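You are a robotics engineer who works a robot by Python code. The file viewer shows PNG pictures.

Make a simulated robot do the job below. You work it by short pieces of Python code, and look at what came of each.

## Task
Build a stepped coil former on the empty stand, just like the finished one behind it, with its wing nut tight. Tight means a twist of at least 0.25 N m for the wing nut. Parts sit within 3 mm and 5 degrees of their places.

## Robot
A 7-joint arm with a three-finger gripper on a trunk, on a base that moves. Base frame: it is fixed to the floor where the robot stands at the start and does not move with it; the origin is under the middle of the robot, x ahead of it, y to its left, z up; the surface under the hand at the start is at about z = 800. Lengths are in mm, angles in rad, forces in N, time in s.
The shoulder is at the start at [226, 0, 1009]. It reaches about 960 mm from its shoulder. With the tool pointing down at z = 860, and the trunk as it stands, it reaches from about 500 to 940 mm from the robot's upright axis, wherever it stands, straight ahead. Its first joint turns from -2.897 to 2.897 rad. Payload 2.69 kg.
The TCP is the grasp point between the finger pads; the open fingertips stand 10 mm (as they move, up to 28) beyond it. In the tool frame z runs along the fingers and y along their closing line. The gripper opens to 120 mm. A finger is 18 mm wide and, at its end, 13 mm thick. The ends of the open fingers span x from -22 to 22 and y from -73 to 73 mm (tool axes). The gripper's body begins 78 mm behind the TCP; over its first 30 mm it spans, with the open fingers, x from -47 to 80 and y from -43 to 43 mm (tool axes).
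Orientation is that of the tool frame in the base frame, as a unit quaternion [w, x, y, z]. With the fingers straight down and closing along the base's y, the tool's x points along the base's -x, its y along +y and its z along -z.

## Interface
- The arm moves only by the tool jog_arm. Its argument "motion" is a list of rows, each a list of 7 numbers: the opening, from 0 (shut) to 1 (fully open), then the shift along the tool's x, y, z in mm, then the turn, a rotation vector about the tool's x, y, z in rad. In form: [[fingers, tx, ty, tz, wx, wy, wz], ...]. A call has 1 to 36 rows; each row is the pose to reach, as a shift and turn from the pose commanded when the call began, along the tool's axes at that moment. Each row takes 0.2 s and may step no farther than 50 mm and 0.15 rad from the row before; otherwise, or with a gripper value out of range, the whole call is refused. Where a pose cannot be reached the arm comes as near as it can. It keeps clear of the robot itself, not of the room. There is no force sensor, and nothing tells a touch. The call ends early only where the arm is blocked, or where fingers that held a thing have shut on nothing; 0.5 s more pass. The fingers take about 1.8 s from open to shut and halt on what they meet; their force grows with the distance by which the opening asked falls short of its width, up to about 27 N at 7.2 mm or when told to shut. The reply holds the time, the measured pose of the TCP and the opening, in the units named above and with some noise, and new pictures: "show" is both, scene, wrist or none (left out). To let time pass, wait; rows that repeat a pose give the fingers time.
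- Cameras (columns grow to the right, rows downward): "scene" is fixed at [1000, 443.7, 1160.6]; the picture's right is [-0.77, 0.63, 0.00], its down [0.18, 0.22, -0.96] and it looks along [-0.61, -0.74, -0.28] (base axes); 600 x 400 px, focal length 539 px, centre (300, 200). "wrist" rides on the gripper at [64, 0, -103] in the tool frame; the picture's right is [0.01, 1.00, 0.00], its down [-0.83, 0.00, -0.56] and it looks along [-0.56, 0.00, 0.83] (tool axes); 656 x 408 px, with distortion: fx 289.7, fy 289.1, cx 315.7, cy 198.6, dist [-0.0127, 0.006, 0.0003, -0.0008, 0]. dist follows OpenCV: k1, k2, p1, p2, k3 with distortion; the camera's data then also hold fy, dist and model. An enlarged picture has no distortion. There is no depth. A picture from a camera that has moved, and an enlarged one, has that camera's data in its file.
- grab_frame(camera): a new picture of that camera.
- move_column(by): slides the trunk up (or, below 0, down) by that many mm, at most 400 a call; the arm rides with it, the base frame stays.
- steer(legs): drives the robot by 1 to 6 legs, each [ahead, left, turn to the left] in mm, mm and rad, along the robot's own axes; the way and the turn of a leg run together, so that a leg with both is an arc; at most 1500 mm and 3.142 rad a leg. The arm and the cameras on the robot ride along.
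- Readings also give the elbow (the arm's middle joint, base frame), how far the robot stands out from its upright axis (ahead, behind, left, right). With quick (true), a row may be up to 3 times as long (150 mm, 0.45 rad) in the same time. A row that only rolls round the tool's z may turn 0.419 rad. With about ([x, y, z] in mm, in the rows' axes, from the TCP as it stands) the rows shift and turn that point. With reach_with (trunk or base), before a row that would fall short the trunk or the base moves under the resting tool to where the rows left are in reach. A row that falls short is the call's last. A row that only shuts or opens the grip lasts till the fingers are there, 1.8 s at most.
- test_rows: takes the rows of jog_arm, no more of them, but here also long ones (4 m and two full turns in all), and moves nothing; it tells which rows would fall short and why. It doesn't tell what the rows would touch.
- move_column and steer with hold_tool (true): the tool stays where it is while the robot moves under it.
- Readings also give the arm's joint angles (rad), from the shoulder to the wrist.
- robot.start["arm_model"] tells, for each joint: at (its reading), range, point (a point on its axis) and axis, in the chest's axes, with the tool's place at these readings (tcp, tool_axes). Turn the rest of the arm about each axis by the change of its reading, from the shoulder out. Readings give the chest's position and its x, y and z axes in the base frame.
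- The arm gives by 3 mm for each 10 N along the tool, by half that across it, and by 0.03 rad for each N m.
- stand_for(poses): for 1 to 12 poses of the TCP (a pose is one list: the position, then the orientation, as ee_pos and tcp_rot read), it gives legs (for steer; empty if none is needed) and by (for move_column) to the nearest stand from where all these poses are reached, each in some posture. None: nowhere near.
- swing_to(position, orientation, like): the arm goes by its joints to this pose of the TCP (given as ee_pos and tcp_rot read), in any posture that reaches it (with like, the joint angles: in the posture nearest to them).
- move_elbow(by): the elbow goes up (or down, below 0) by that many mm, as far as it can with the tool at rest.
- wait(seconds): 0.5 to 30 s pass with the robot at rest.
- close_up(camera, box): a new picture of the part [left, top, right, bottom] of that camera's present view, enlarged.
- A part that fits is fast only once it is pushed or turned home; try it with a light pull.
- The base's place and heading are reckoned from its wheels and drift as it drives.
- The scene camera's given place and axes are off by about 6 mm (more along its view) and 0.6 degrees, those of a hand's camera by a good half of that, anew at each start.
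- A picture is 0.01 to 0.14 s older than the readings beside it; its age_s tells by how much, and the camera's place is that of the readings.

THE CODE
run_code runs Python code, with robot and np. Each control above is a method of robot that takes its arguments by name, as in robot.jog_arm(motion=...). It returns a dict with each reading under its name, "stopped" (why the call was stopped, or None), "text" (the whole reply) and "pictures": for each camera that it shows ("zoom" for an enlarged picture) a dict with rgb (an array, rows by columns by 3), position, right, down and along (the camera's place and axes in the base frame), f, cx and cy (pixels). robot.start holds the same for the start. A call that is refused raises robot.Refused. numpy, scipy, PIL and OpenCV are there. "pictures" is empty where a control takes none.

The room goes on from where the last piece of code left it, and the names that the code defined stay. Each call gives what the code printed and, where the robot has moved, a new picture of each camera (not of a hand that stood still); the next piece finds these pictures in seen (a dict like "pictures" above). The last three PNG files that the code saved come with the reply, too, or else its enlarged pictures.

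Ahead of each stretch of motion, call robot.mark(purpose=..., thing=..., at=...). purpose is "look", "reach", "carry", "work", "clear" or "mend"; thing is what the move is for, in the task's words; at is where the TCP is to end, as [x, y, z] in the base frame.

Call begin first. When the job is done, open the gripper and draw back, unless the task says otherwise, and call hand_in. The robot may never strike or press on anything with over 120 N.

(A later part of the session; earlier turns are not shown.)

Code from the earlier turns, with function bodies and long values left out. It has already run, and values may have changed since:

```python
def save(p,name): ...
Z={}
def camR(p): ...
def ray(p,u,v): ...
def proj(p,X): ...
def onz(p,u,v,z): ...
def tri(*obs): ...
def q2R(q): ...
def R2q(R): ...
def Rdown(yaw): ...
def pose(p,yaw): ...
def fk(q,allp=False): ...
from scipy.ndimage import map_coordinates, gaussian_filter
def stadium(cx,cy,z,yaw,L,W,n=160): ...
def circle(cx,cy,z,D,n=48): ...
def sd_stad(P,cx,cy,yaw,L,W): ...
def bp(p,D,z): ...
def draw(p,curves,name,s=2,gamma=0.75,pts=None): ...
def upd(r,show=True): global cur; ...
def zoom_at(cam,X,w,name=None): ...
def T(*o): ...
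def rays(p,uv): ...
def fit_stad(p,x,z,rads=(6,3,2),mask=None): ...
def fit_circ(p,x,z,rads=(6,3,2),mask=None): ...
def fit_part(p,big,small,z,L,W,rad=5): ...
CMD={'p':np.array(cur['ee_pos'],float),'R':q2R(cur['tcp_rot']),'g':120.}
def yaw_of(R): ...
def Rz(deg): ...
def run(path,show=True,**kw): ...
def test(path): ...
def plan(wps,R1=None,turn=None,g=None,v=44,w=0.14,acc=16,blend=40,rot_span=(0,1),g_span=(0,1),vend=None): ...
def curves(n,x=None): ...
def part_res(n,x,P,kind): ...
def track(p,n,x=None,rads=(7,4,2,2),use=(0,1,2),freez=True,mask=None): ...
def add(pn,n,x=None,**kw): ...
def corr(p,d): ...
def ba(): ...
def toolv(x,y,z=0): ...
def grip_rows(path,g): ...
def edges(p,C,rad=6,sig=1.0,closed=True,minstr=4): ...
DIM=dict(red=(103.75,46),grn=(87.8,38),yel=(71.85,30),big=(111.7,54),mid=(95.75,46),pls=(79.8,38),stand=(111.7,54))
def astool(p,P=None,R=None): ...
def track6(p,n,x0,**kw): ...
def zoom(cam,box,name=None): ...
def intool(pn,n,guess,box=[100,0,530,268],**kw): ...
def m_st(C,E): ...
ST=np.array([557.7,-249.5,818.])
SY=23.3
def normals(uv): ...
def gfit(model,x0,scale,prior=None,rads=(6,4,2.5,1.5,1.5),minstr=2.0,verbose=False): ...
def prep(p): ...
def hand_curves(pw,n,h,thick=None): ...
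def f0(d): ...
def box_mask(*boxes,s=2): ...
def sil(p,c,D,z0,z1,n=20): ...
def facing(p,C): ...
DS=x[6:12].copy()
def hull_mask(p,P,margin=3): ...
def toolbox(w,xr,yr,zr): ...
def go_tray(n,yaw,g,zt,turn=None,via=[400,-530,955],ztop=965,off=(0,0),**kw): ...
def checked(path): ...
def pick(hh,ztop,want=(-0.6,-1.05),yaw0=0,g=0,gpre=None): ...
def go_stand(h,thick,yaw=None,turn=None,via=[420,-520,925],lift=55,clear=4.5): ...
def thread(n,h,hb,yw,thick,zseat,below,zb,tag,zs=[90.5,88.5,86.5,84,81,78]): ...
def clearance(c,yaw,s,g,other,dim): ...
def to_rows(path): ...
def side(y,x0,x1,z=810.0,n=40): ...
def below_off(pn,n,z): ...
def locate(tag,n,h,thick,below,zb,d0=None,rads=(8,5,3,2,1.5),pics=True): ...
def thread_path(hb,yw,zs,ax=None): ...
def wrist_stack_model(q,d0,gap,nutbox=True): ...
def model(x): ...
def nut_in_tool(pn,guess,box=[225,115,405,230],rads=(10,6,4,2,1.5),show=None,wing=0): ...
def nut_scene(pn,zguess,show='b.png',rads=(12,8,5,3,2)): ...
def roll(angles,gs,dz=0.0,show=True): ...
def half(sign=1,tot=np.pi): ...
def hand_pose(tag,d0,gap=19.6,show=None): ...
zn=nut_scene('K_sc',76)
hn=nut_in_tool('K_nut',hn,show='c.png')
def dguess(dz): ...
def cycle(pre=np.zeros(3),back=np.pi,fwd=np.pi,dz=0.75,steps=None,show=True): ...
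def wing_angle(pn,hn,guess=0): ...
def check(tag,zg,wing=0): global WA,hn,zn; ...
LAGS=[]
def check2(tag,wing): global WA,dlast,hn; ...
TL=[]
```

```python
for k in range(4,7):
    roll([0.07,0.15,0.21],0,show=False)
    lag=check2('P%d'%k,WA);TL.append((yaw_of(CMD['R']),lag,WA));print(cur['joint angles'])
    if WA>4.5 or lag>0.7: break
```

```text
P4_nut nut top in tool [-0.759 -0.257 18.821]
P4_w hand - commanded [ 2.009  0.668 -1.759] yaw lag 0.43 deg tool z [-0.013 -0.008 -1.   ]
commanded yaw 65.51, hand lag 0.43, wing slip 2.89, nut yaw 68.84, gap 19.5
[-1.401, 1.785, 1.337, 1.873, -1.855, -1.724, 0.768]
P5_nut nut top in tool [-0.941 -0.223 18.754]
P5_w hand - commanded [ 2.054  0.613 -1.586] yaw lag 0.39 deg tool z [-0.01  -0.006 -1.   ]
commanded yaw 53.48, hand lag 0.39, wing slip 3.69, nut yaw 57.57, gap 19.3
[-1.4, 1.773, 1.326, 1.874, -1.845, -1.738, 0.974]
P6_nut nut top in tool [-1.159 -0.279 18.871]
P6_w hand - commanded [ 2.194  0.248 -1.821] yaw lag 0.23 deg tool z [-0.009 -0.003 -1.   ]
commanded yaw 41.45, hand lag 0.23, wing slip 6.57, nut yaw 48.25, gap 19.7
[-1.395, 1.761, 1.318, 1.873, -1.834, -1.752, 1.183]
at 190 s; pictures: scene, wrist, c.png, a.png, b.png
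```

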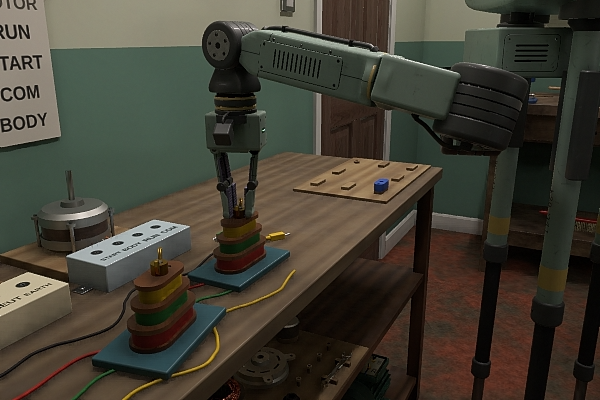

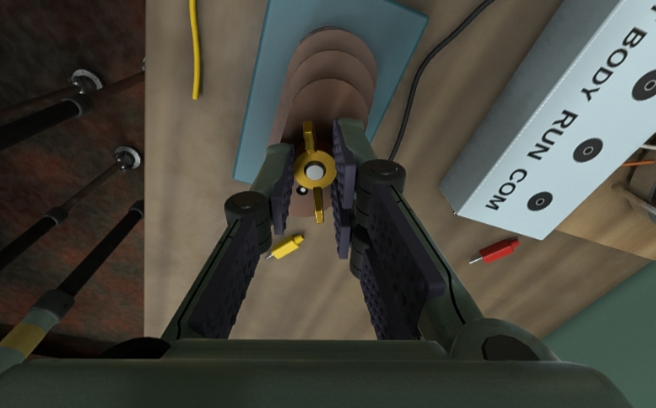

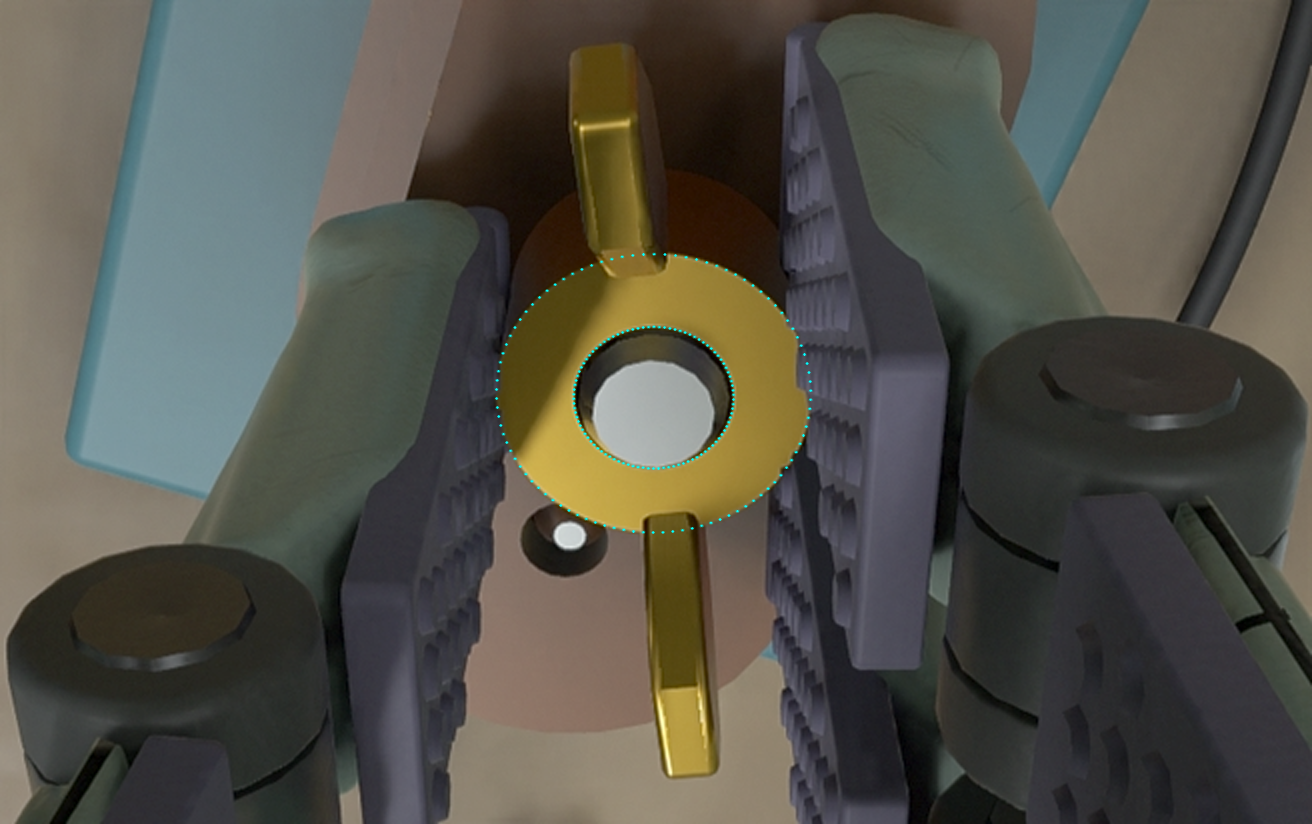

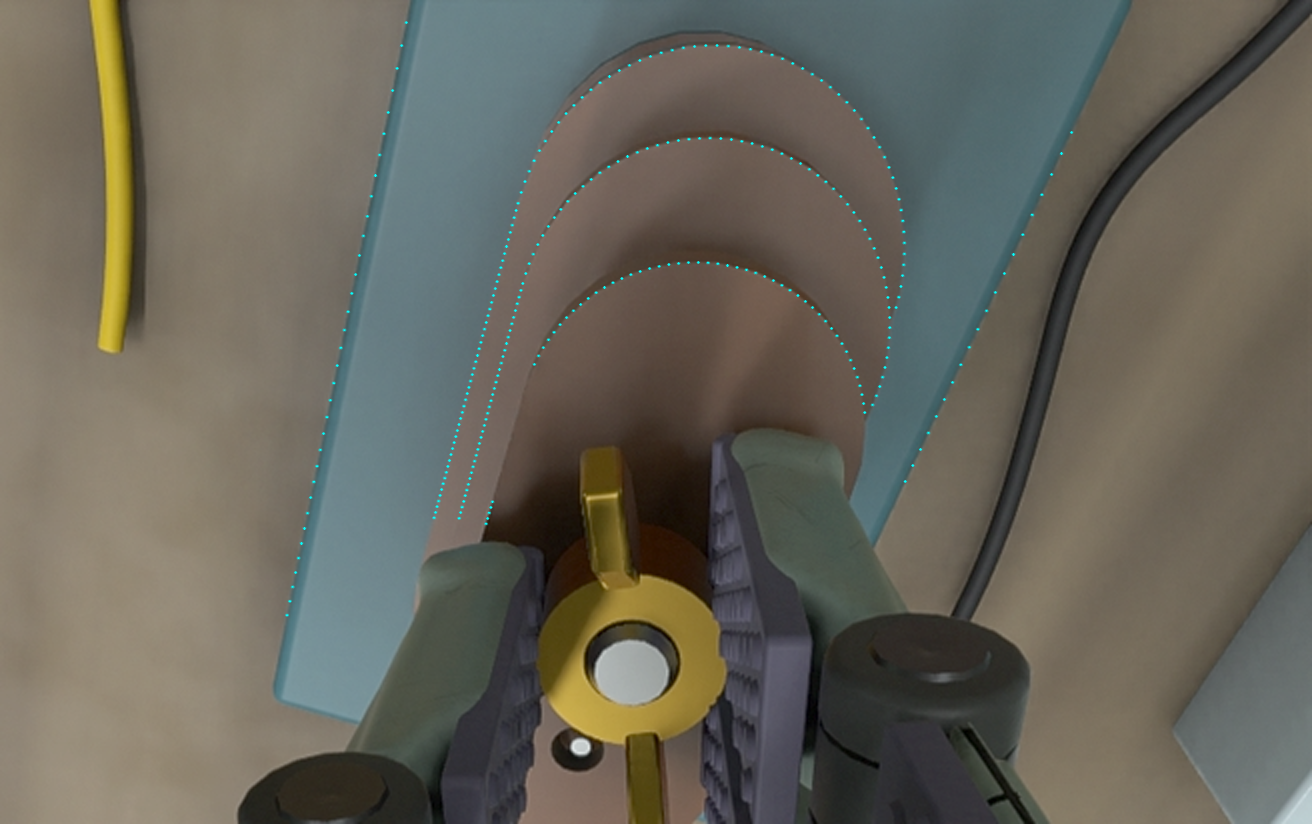

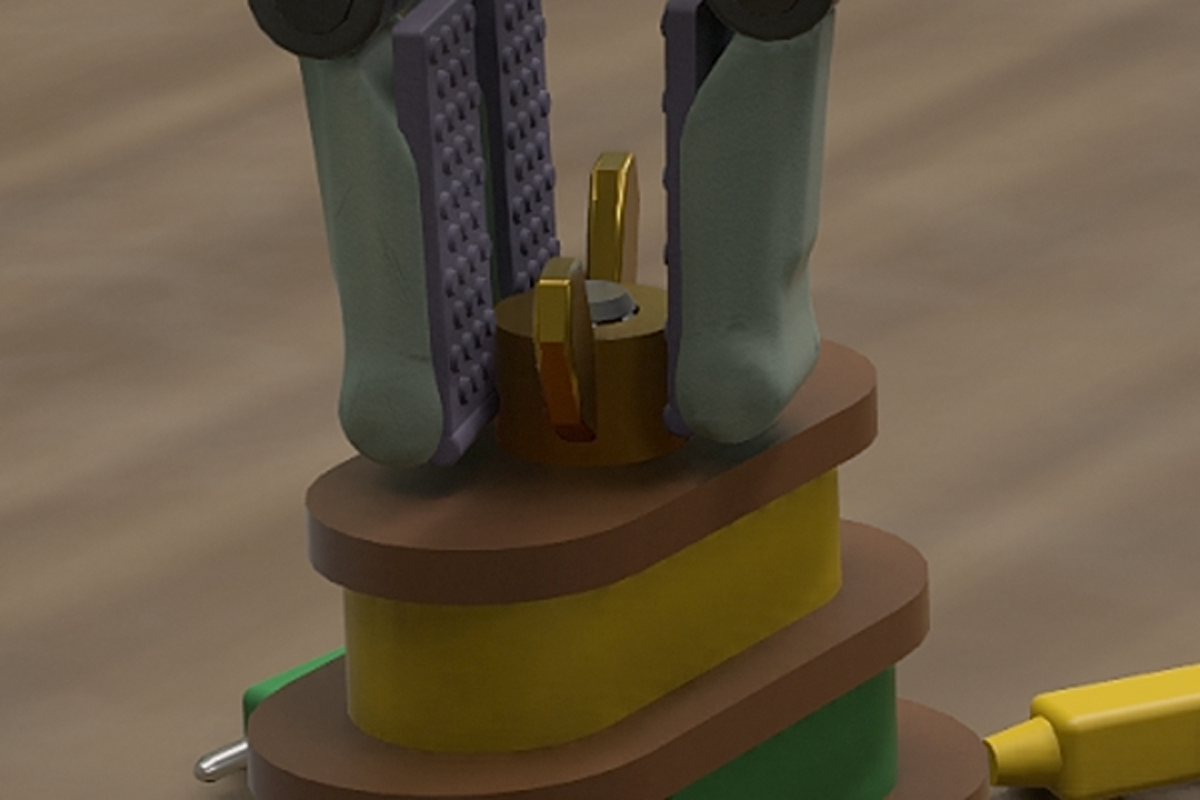

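```python
def stand_moved():
    zoom('scene',[180,215,300,295],'tmp');a=corr(prep(Z['tmp']),DS)
    def model(x):
        C=stadium(ST[0]+x[0],ST[1]+x[1],812,SY+x[2],*DIM['stand']);return [(a,C,facing(a,C)>0.15)]
    x,_=gfit(model,np.zeros(3),[1,1,1],lambda x:x/5,rads=(5,3,2));return x
print('stand',stand_moved())
for k in range(7,10):
    roll([0.06,0.125,0.175],0,show=False)
    lag=check2('P%d'%k,WA+3);TL.append((yaw_of(CMD['R']),lag,WA));sm=stand_moved();print(cur['joint angles'],'stand',sm)
    if WA>17 or lag>0.85 or abs(sm[2])>0.6: break
```

```text
stand [-0.11  -0.123 -0.008]
P7_nut nut top in tool [-1.135 -0.468 18.975]
P7_w hand - commanded [ 2.204 -0.164 -1.476] yaw lag 0.48 deg tool z [-0.002 -0.002 -1.   ]
commanded yaw 31.42, hand lag 0.48, wing slip 10.30, nut yaw 42.19, gap 19.7
[-1.407, 1.801, 1.34, 1.876, -1.859, -1.714, 1.363] stand [-0.111 -0.125 -0.01 ]
P8_nut nut top in tool [-1.342 -0.819 19.25 ]
P8_w hand - commanded [ 2.402 -0.717 -1.256] yaw lag 0.47 deg tool z [-0.003 -0.002 -1.   ]
commanded yaw 21.39, hand lag 0.47, wing slip 16.86, nut yaw 38.73, gap 19.7
[-1.4, 1.775, 1.323, 1.874, -1.841, -1.738, 1.531] stand [-0.115 -0.122 -0.011]
P9_nut nut top in tool [-1.354 -0.881 19.149]
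P9_w hand - commanded [ 2.273 -1.086 -1.112] yaw lag 0.71 deg tool z [-0.001 -0.001 -1.   ]
commanded yaw 11.37, hand lag 0.71, wing slip 23.51, nut yaw 35.59, gap 19.7
[-1.396, 1.759, 1.314, 1.876, -1.829, -1.751, 1.696] stand [-0.112 -0.125 -0.009]
at 192 s; pictures: scene, wrist, c.png, a.png, b.png
```

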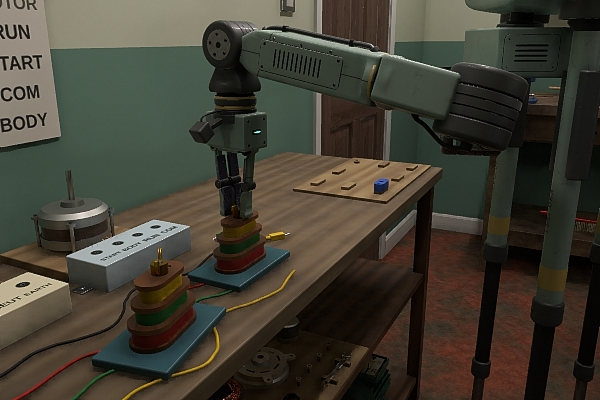

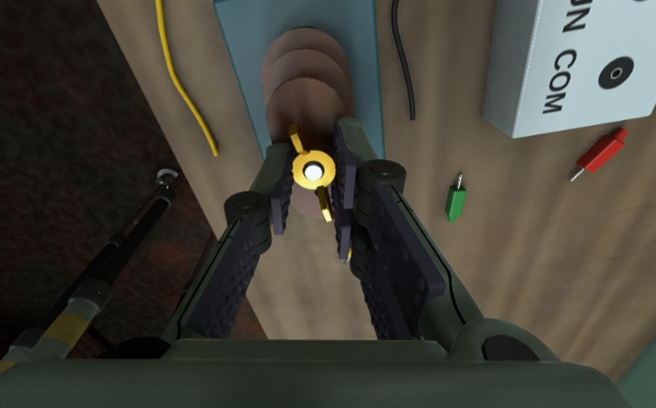

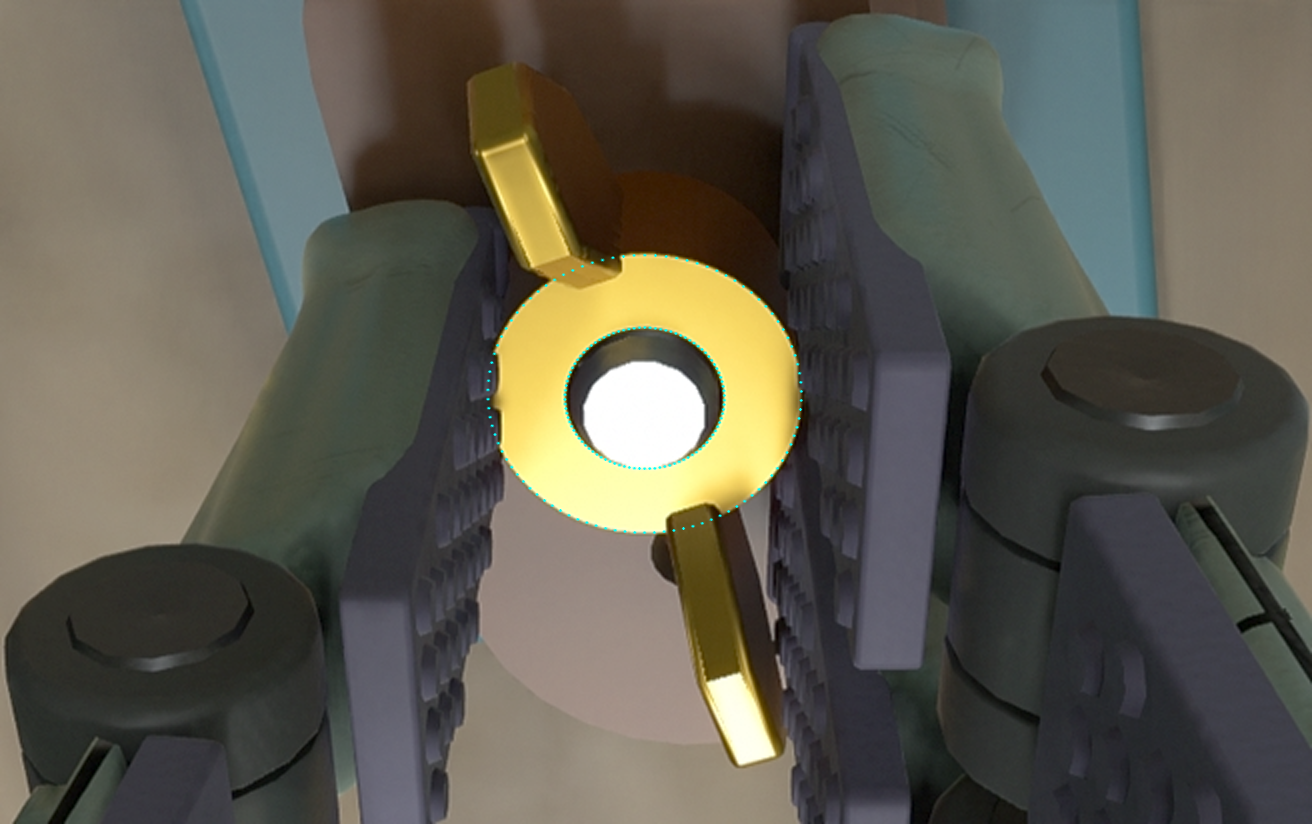

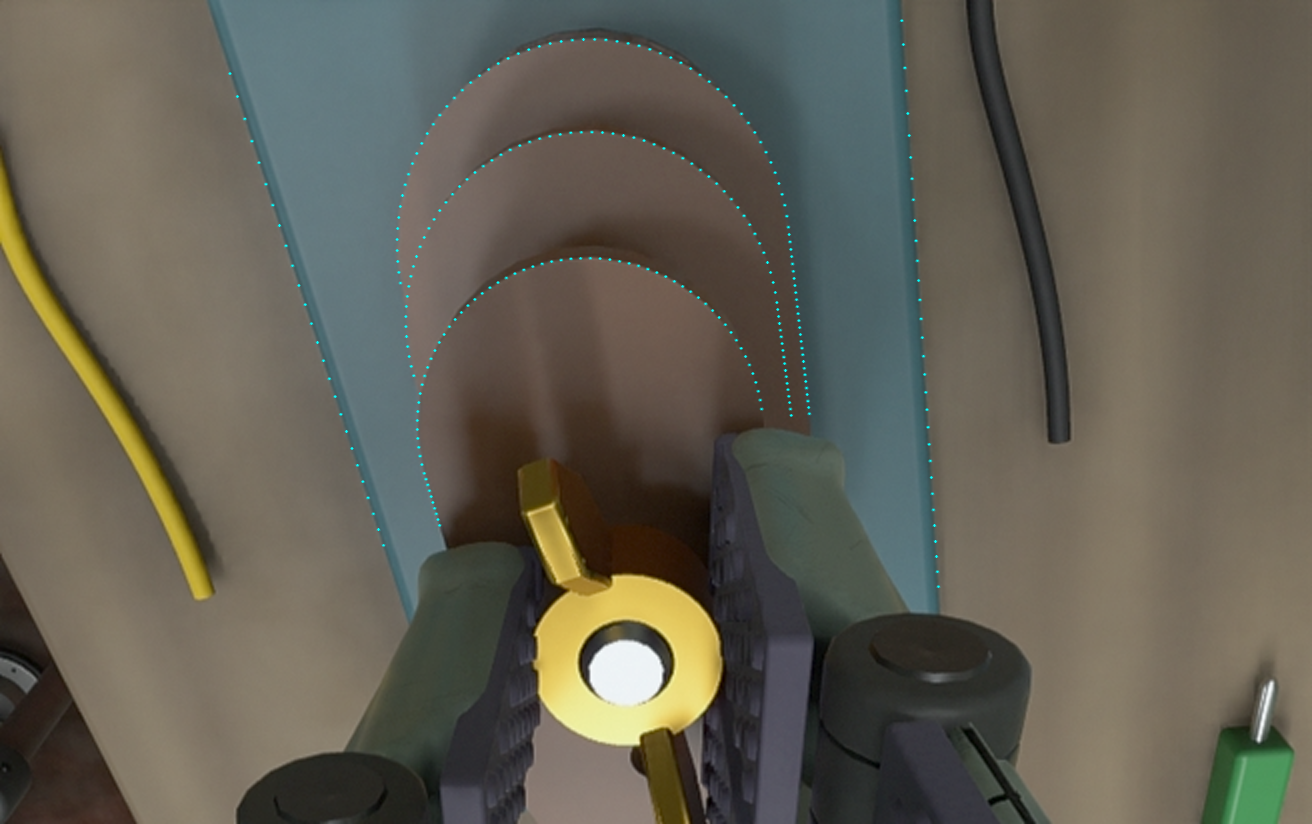

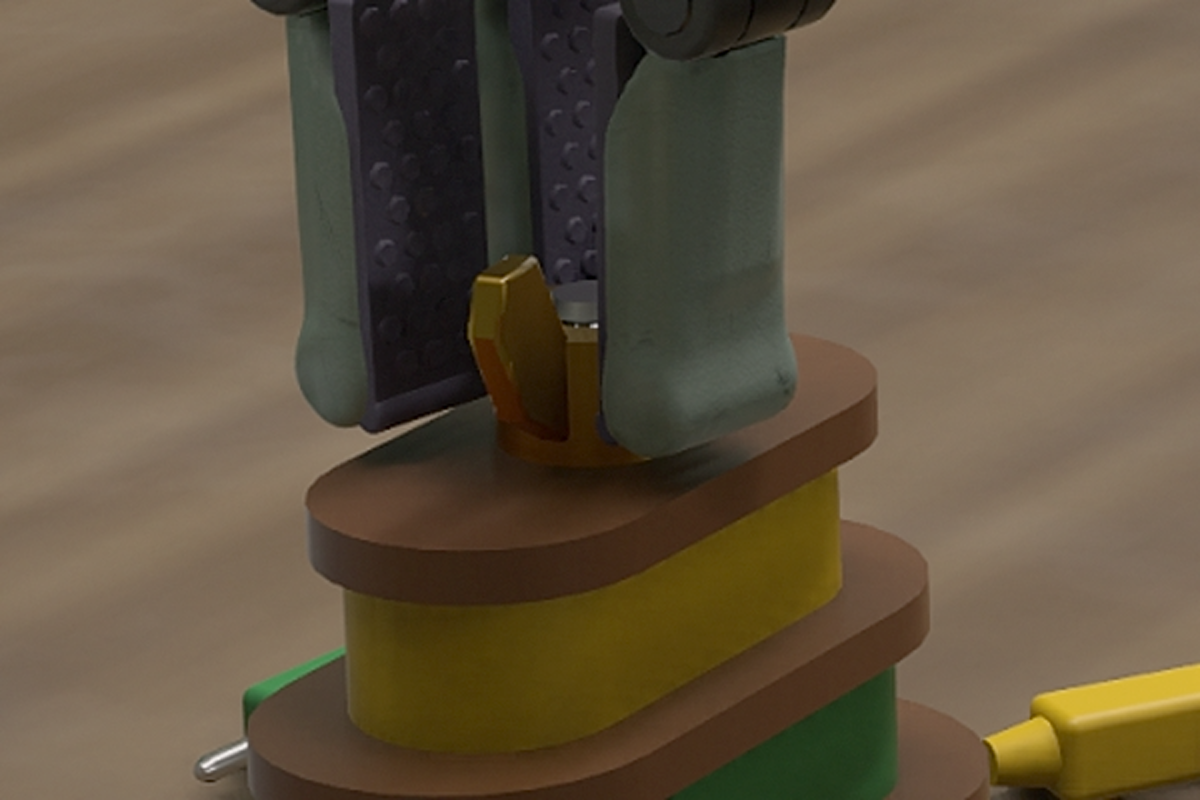

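```python
def wing_angle2(pn,hn,lo=15,hi=45):
    q=astool(prep(Z[pn]),np.zeros(3),Rdown(0));c=np.array([hn[0],-hn[1],-hn[2]])
    g=np.sqrt(sum(np.gradient(c_,axis=1)**2 for c_ in q['_g1.0']));best=[];A=np.arange(lo,hi,0.25)
    for a in np.radians(A):
        d=np.array([np.cos(a),np.sin(a),0]);n=np.array([-d[1],d[0],0])
        uv=proj(q,np.array([c+s*r*d+t*1.8*n+[0,0,7.5] for r in np.linspace(17.5,22,10) for s in (1,-1) for t in (1,-1)]))
        best.append(np.sqrt(map_coordinates(g,[uv[:,1]-.5,uv[:,0]-.5],order=1)).mean())
    return A[np.argmax(best)]
for k in range(10,12):
    roll([0.05,0.1,0.14],0,show=False)
    lag=check2('P%d'%k,WA+1);TL.append((yaw_of(CMD['R']),lag,WA));sm=stand_moved();print(cur['joint angles'],'stand',sm,wing_angle2('P%d_nut'%k,hn))
    if WA>28 or lag>1.0 or abs(sm[2])>0.6 or cur['finger_gap']>21: break
```

```text
P10_nut nut top in tool [-1.436 -0.94  19.238]
P10_w hand - commanded [ 2.104 -1.374 -1.1  ] yaw lag 0.68 deg tool z [-0.    -0.001 -1.   ]
commanded yaw 3.35, hand lag 0.68, wing slip 23.84, nut yaw 27.87, gap 19.7
[-1.4, 1.78, 1.328, 1.874, -1.843, -1.731, 1.841] stand [-0.116 -0.125 -0.014] 23.25
P11_nut nut top in tool [-1.497 -0.986 19.304]
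P11_w hand - commanded [ 1.865 -1.589 -1.106] yaw lag 1.09 deg tool z [ 0.001  0.    -1.   ]
commanded yaw 355.33, hand lag 1.09, wing slip 24.15, nut yaw 380.56, gap 19.7
[-1.395, 1.763, 1.318, 1.874, -1.829, -1.749, 1.97] stand [-0.123 -0.123 -0.018] 23.5
at 194 s; pictures: scene, wrist, c.png, a.png, b.png
```

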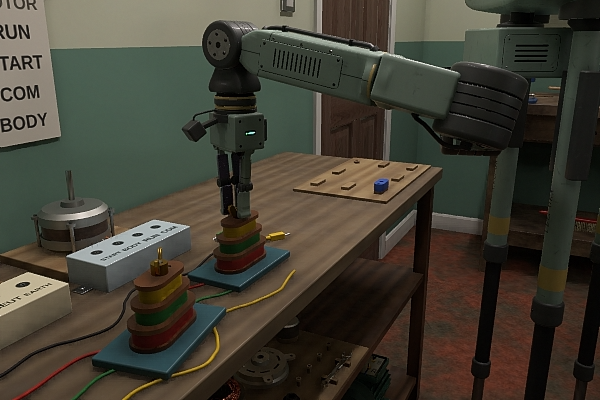

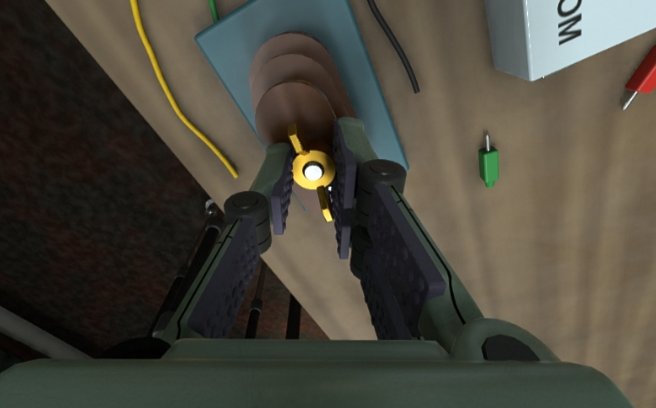

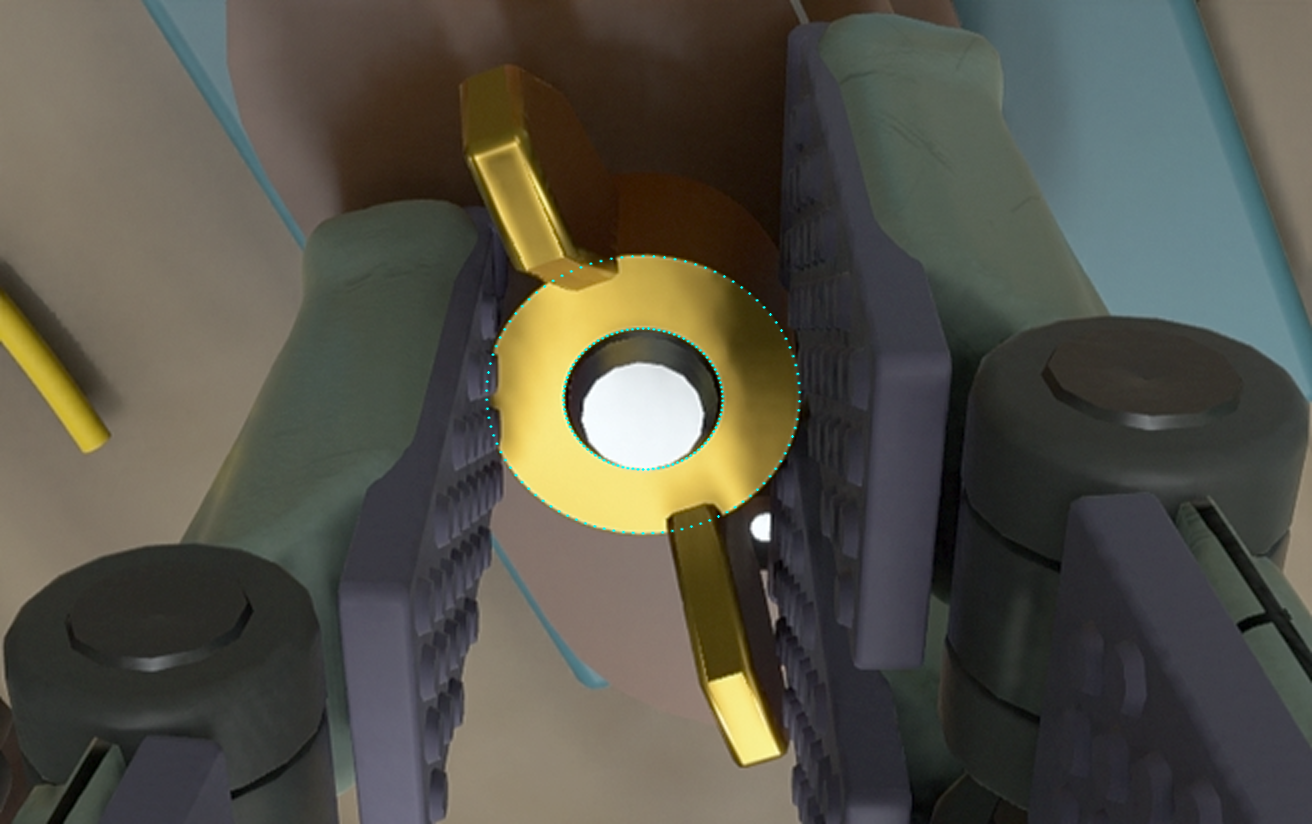

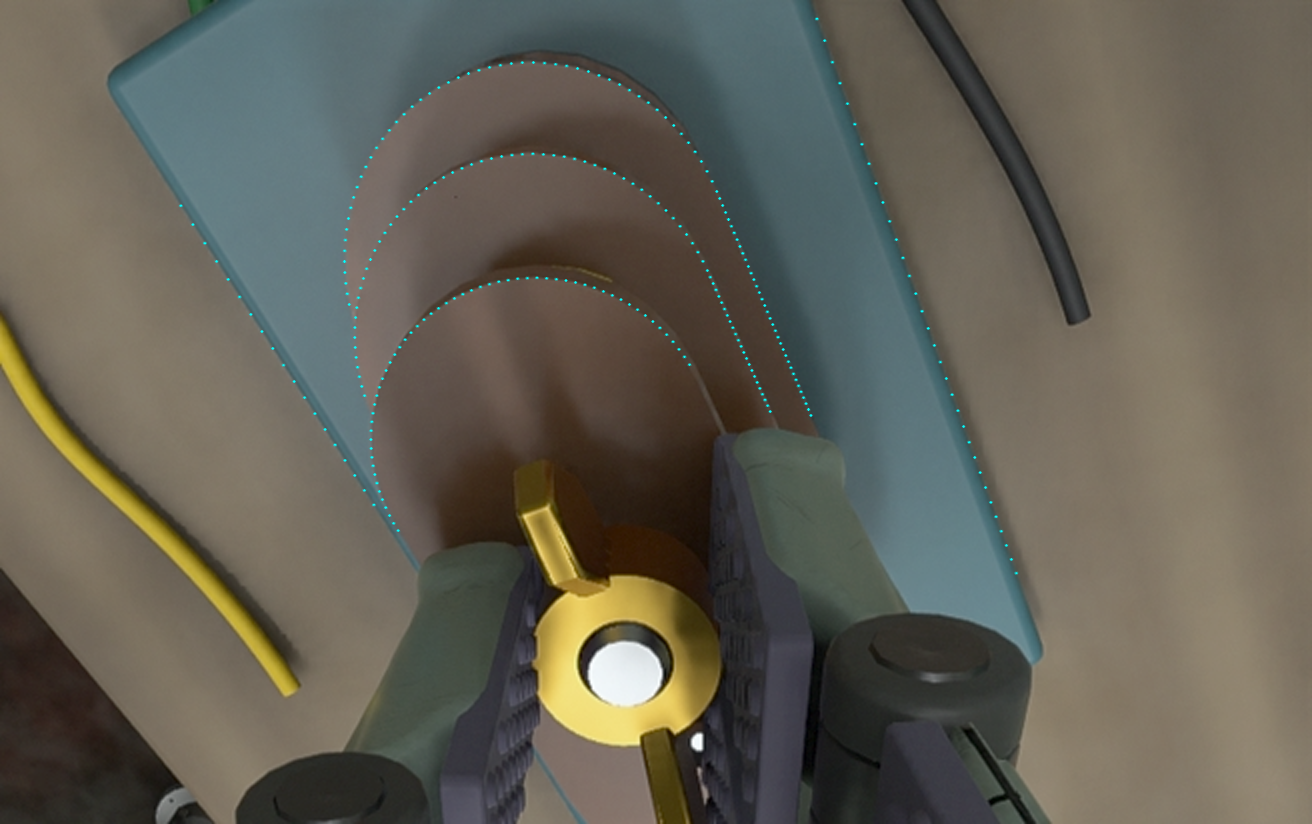

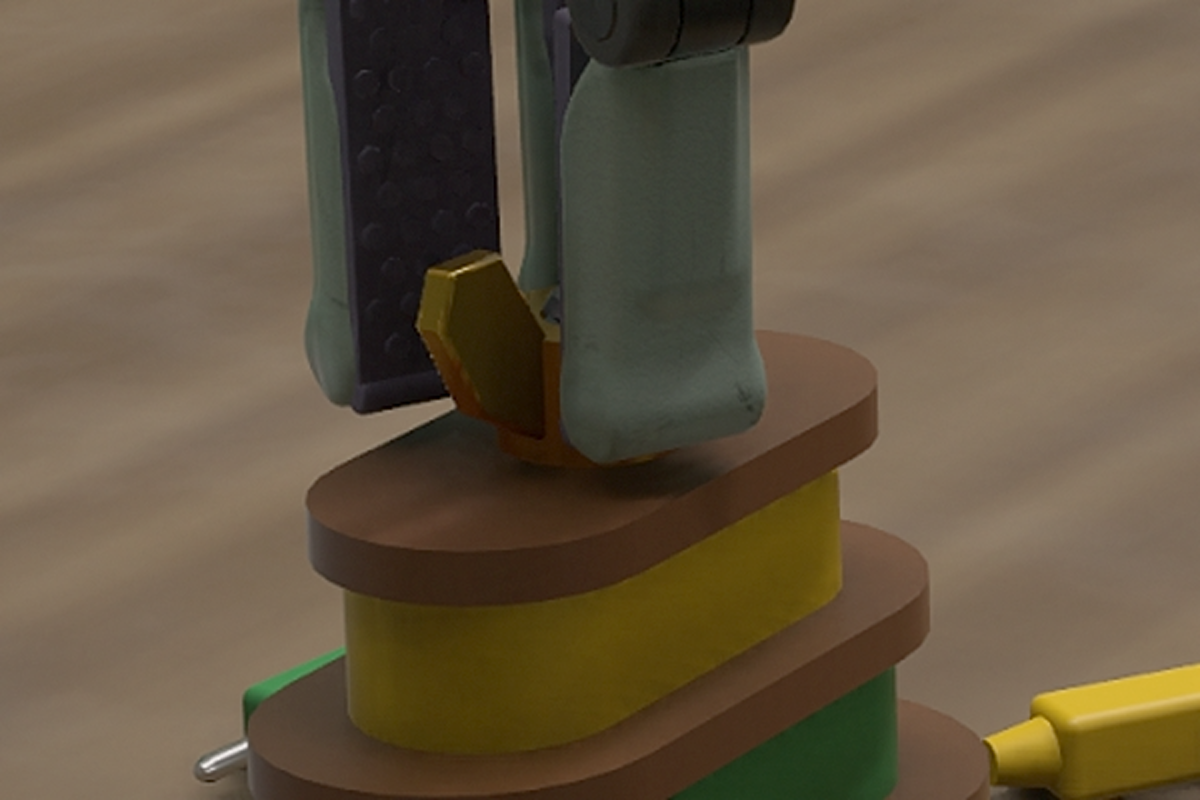

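```python
robot.mark(purpose='clear',thing='wing nut',at=[520,-290,1020])
run([(CMD['p'],CMD['R'],66)])
hn=nut_in_tool('Q_nut',hn,show='c.png',wing=24)
d,lag,P=hand_pose('Q_w',dguess(-1.2),gap=66,show='a.png');wa=wing_angle('Q_nut',hn,wing_angle2('Q_nut',hn));print('wing',wa,'nut yaw',yaw_of(CMD['R'])+lag+wa)
```

```text
t 196.0 pos [557.7, -249.1, 923.6] yaw -4.59 z [ 0.002 -0.002 -1.   ] gap 66.5 q [-1.396, 1.758, 1.312, 1.876, -1.829, -1.752, 1.99] elbow [407.2, 68.6, 1086.2] chest [39.0, -60.8, 1009.3] stopped None
Q_nut nut top in tool [-0.548 -0.574 19.72 ]
Q_w hand - commanded [ 1.065 -1.283 -0.663] yaw lag 0.24 deg tool z [-0.001 -0.001 -1.   ]
wing 24.924057163891888 nut yaw 20.48960737645419
at 196 s; pictures: scene, wrist, c.png, a.png
```

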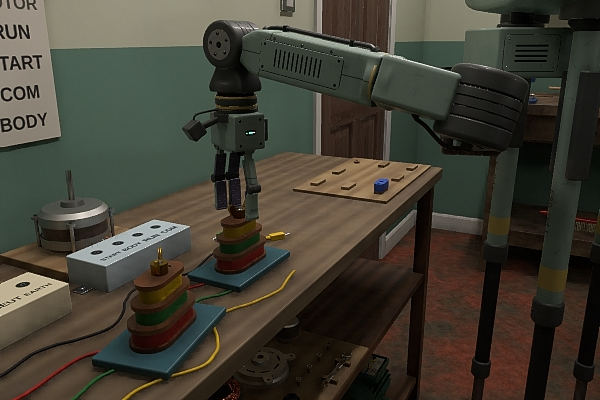

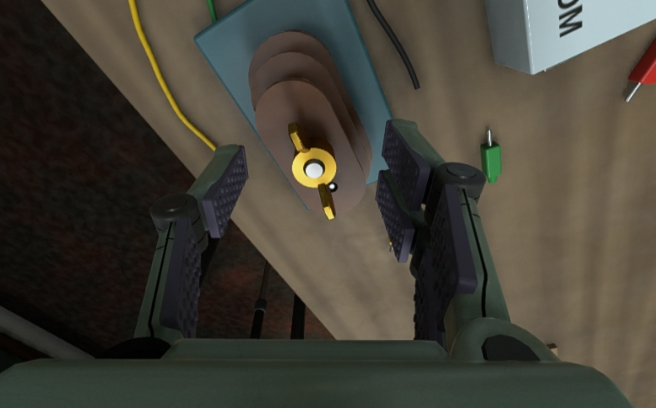

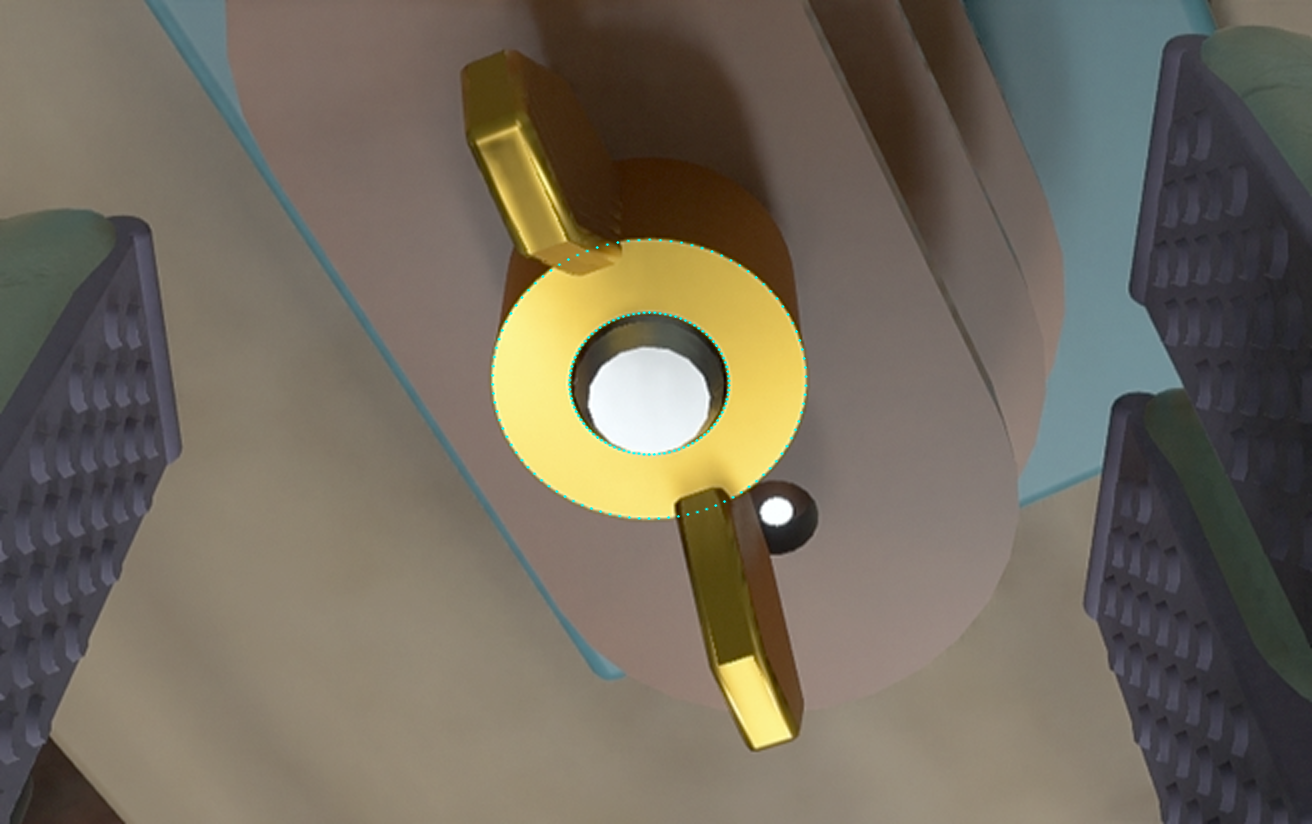

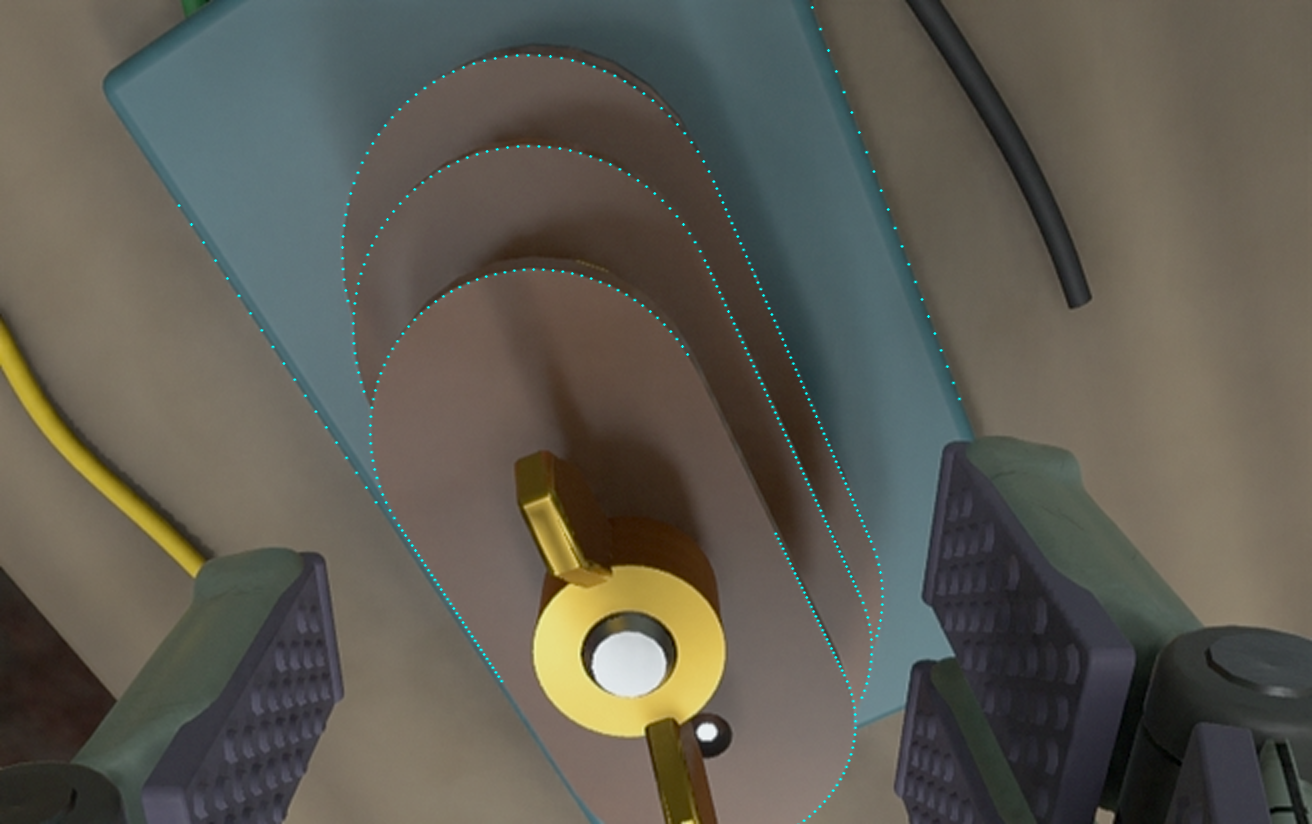

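```python
robot.mark(purpose='clear',thing='wing nut',at=[557,-249,1040])
run(checked(plan([np.r_[CMD['p'][:2],1040]],g=120,acc=12)))
p=zoom_at('scene',ST+[0,0,45],130,'R_st');a=corr(prep(p),DS)
cs=[]
for n,z,t in (('red',836,18),('big',842,6),('grn',860,18),('mid',866,6),('yel',884,18),('pls',890,6)):
    def model(x):
        C=stadium(ST[0]+x[0],ST[1]+x[1],z-t+x[3],SY+x[2],*DIM[n]);return [(a,C,facing(a,C)>0.15)]
    x,_=gfit(model,np.zeros(4),[1]*4,lambda x:x/[1,1,3,1],rads=(4,3,2),minstr=1);print(n,'dx dy dyaw dz',x);m=model(x)[0];cs.append(m[1][m[2]])
draw(a,cs,'a.png')
draw(zoom('scene',[70,190,340,385]),[],'b.png')
draw(zoom('scene',[285,135,435,215]),[],'c.png',s=1)
```

```text
7 every row is in reach
t 197.8 pos [557.9, -250.4, 1041.0] yaw -4.59 z [-0.    -0.002 -1.   ] gap 119.9 q [-1.353, 1.925, 1.169, 1.684, -1.993, -1.901, 2.039] elbow [398.3, 47.7, 1144.5] chest [38.7, -60.1, 1007.3] stopped None
red dx dy dyaw dz [-0.186  0.081 -0.167 -0.224]
big dx dy dyaw dz [ 0.342 -0.3   -0.179 -0.266]
grn dx dy dyaw dz [ 0.35  -0.296 -0.055 -0.154]
mid dx dy dyaw dz [ 0.469 -0.229  0.085 -0.438]
yel dx dy dyaw dz [ 0.105 -0.047 -0.238 -0.054]
pls dx dy dyaw dz [-0.328  0.222 -0.084 -0.366]
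at 198 s; pictures: scene, wrist, a.png, b.png, c.png
```

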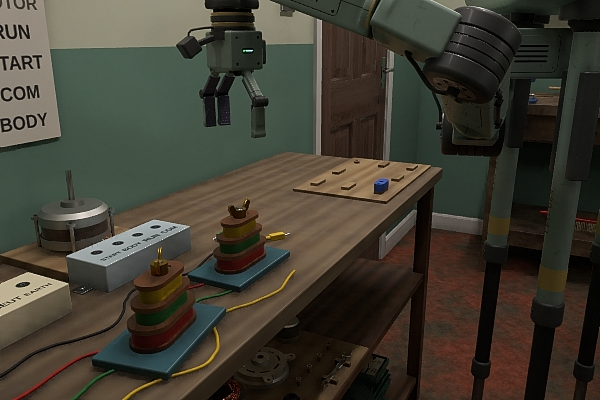

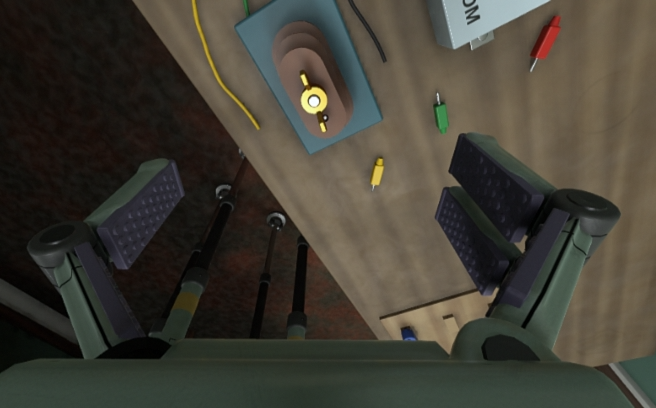

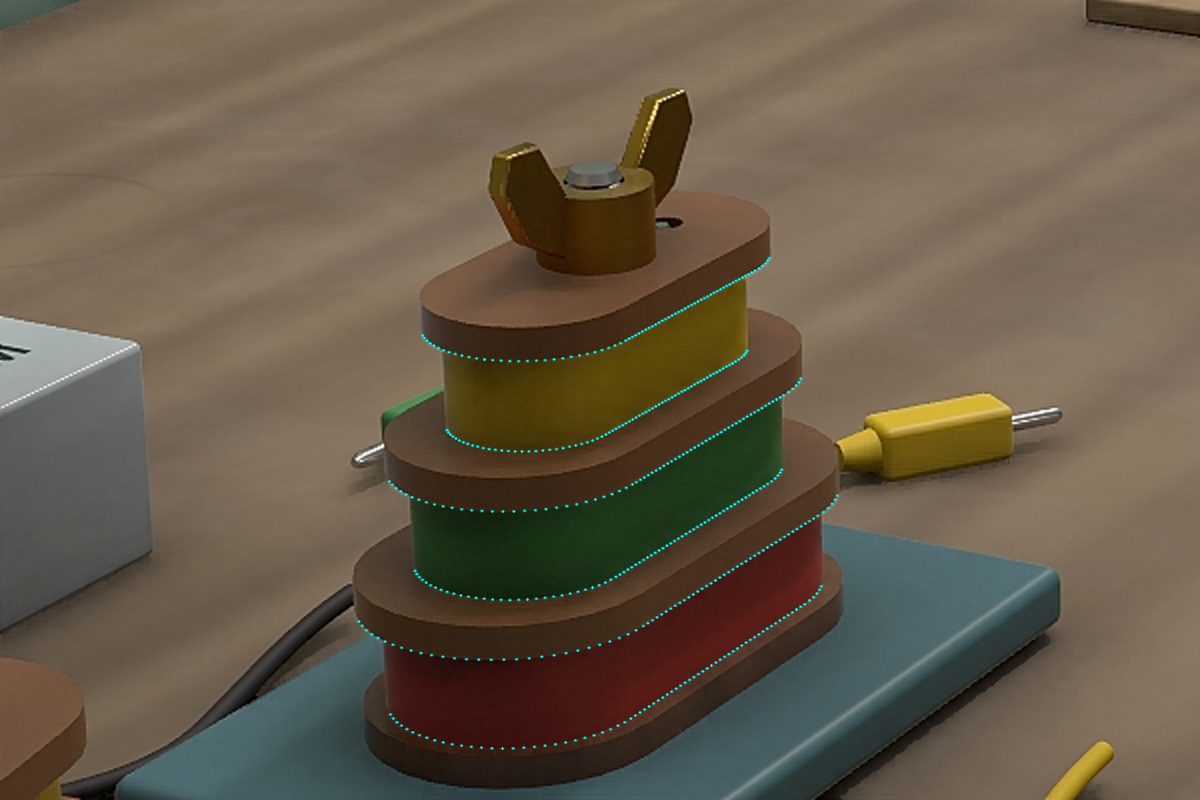

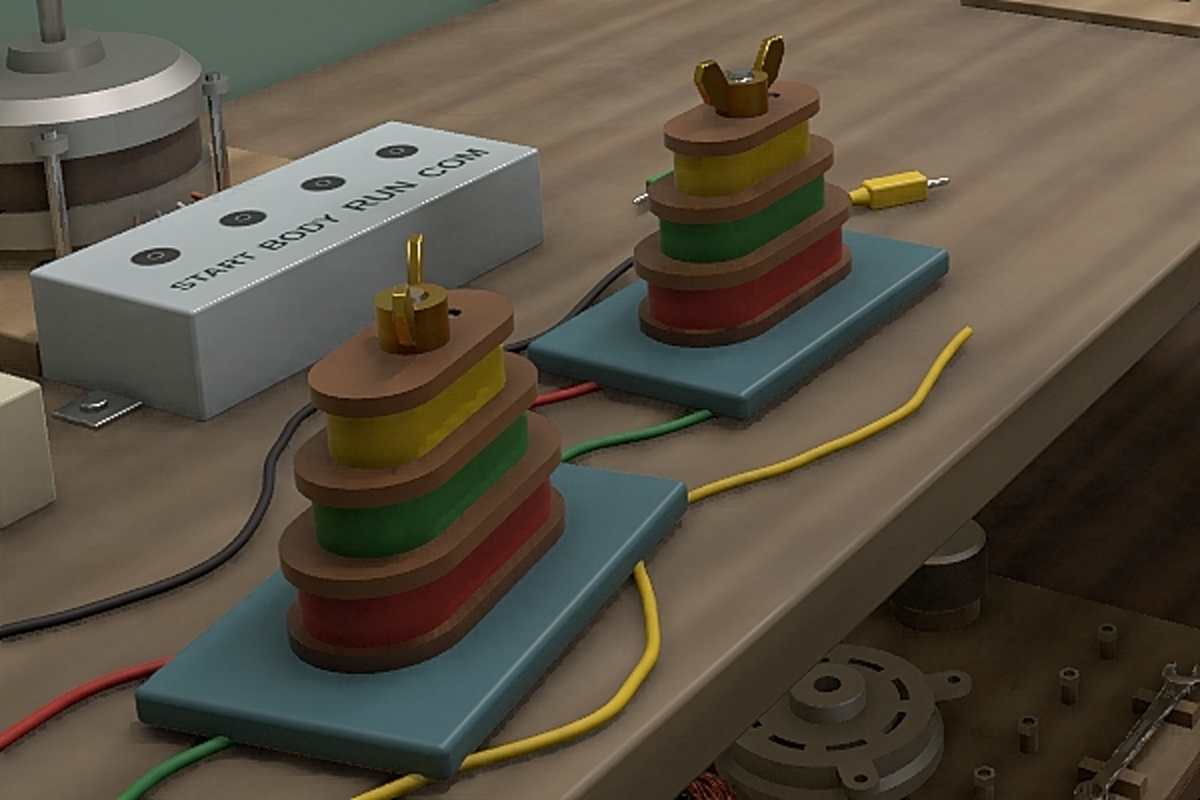

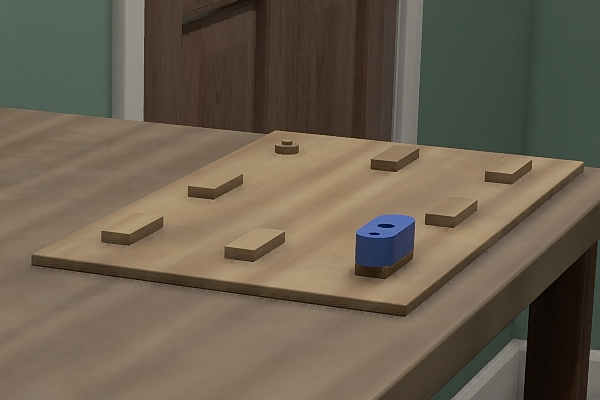

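Request:
hand_in()

```text
Handed in.
```

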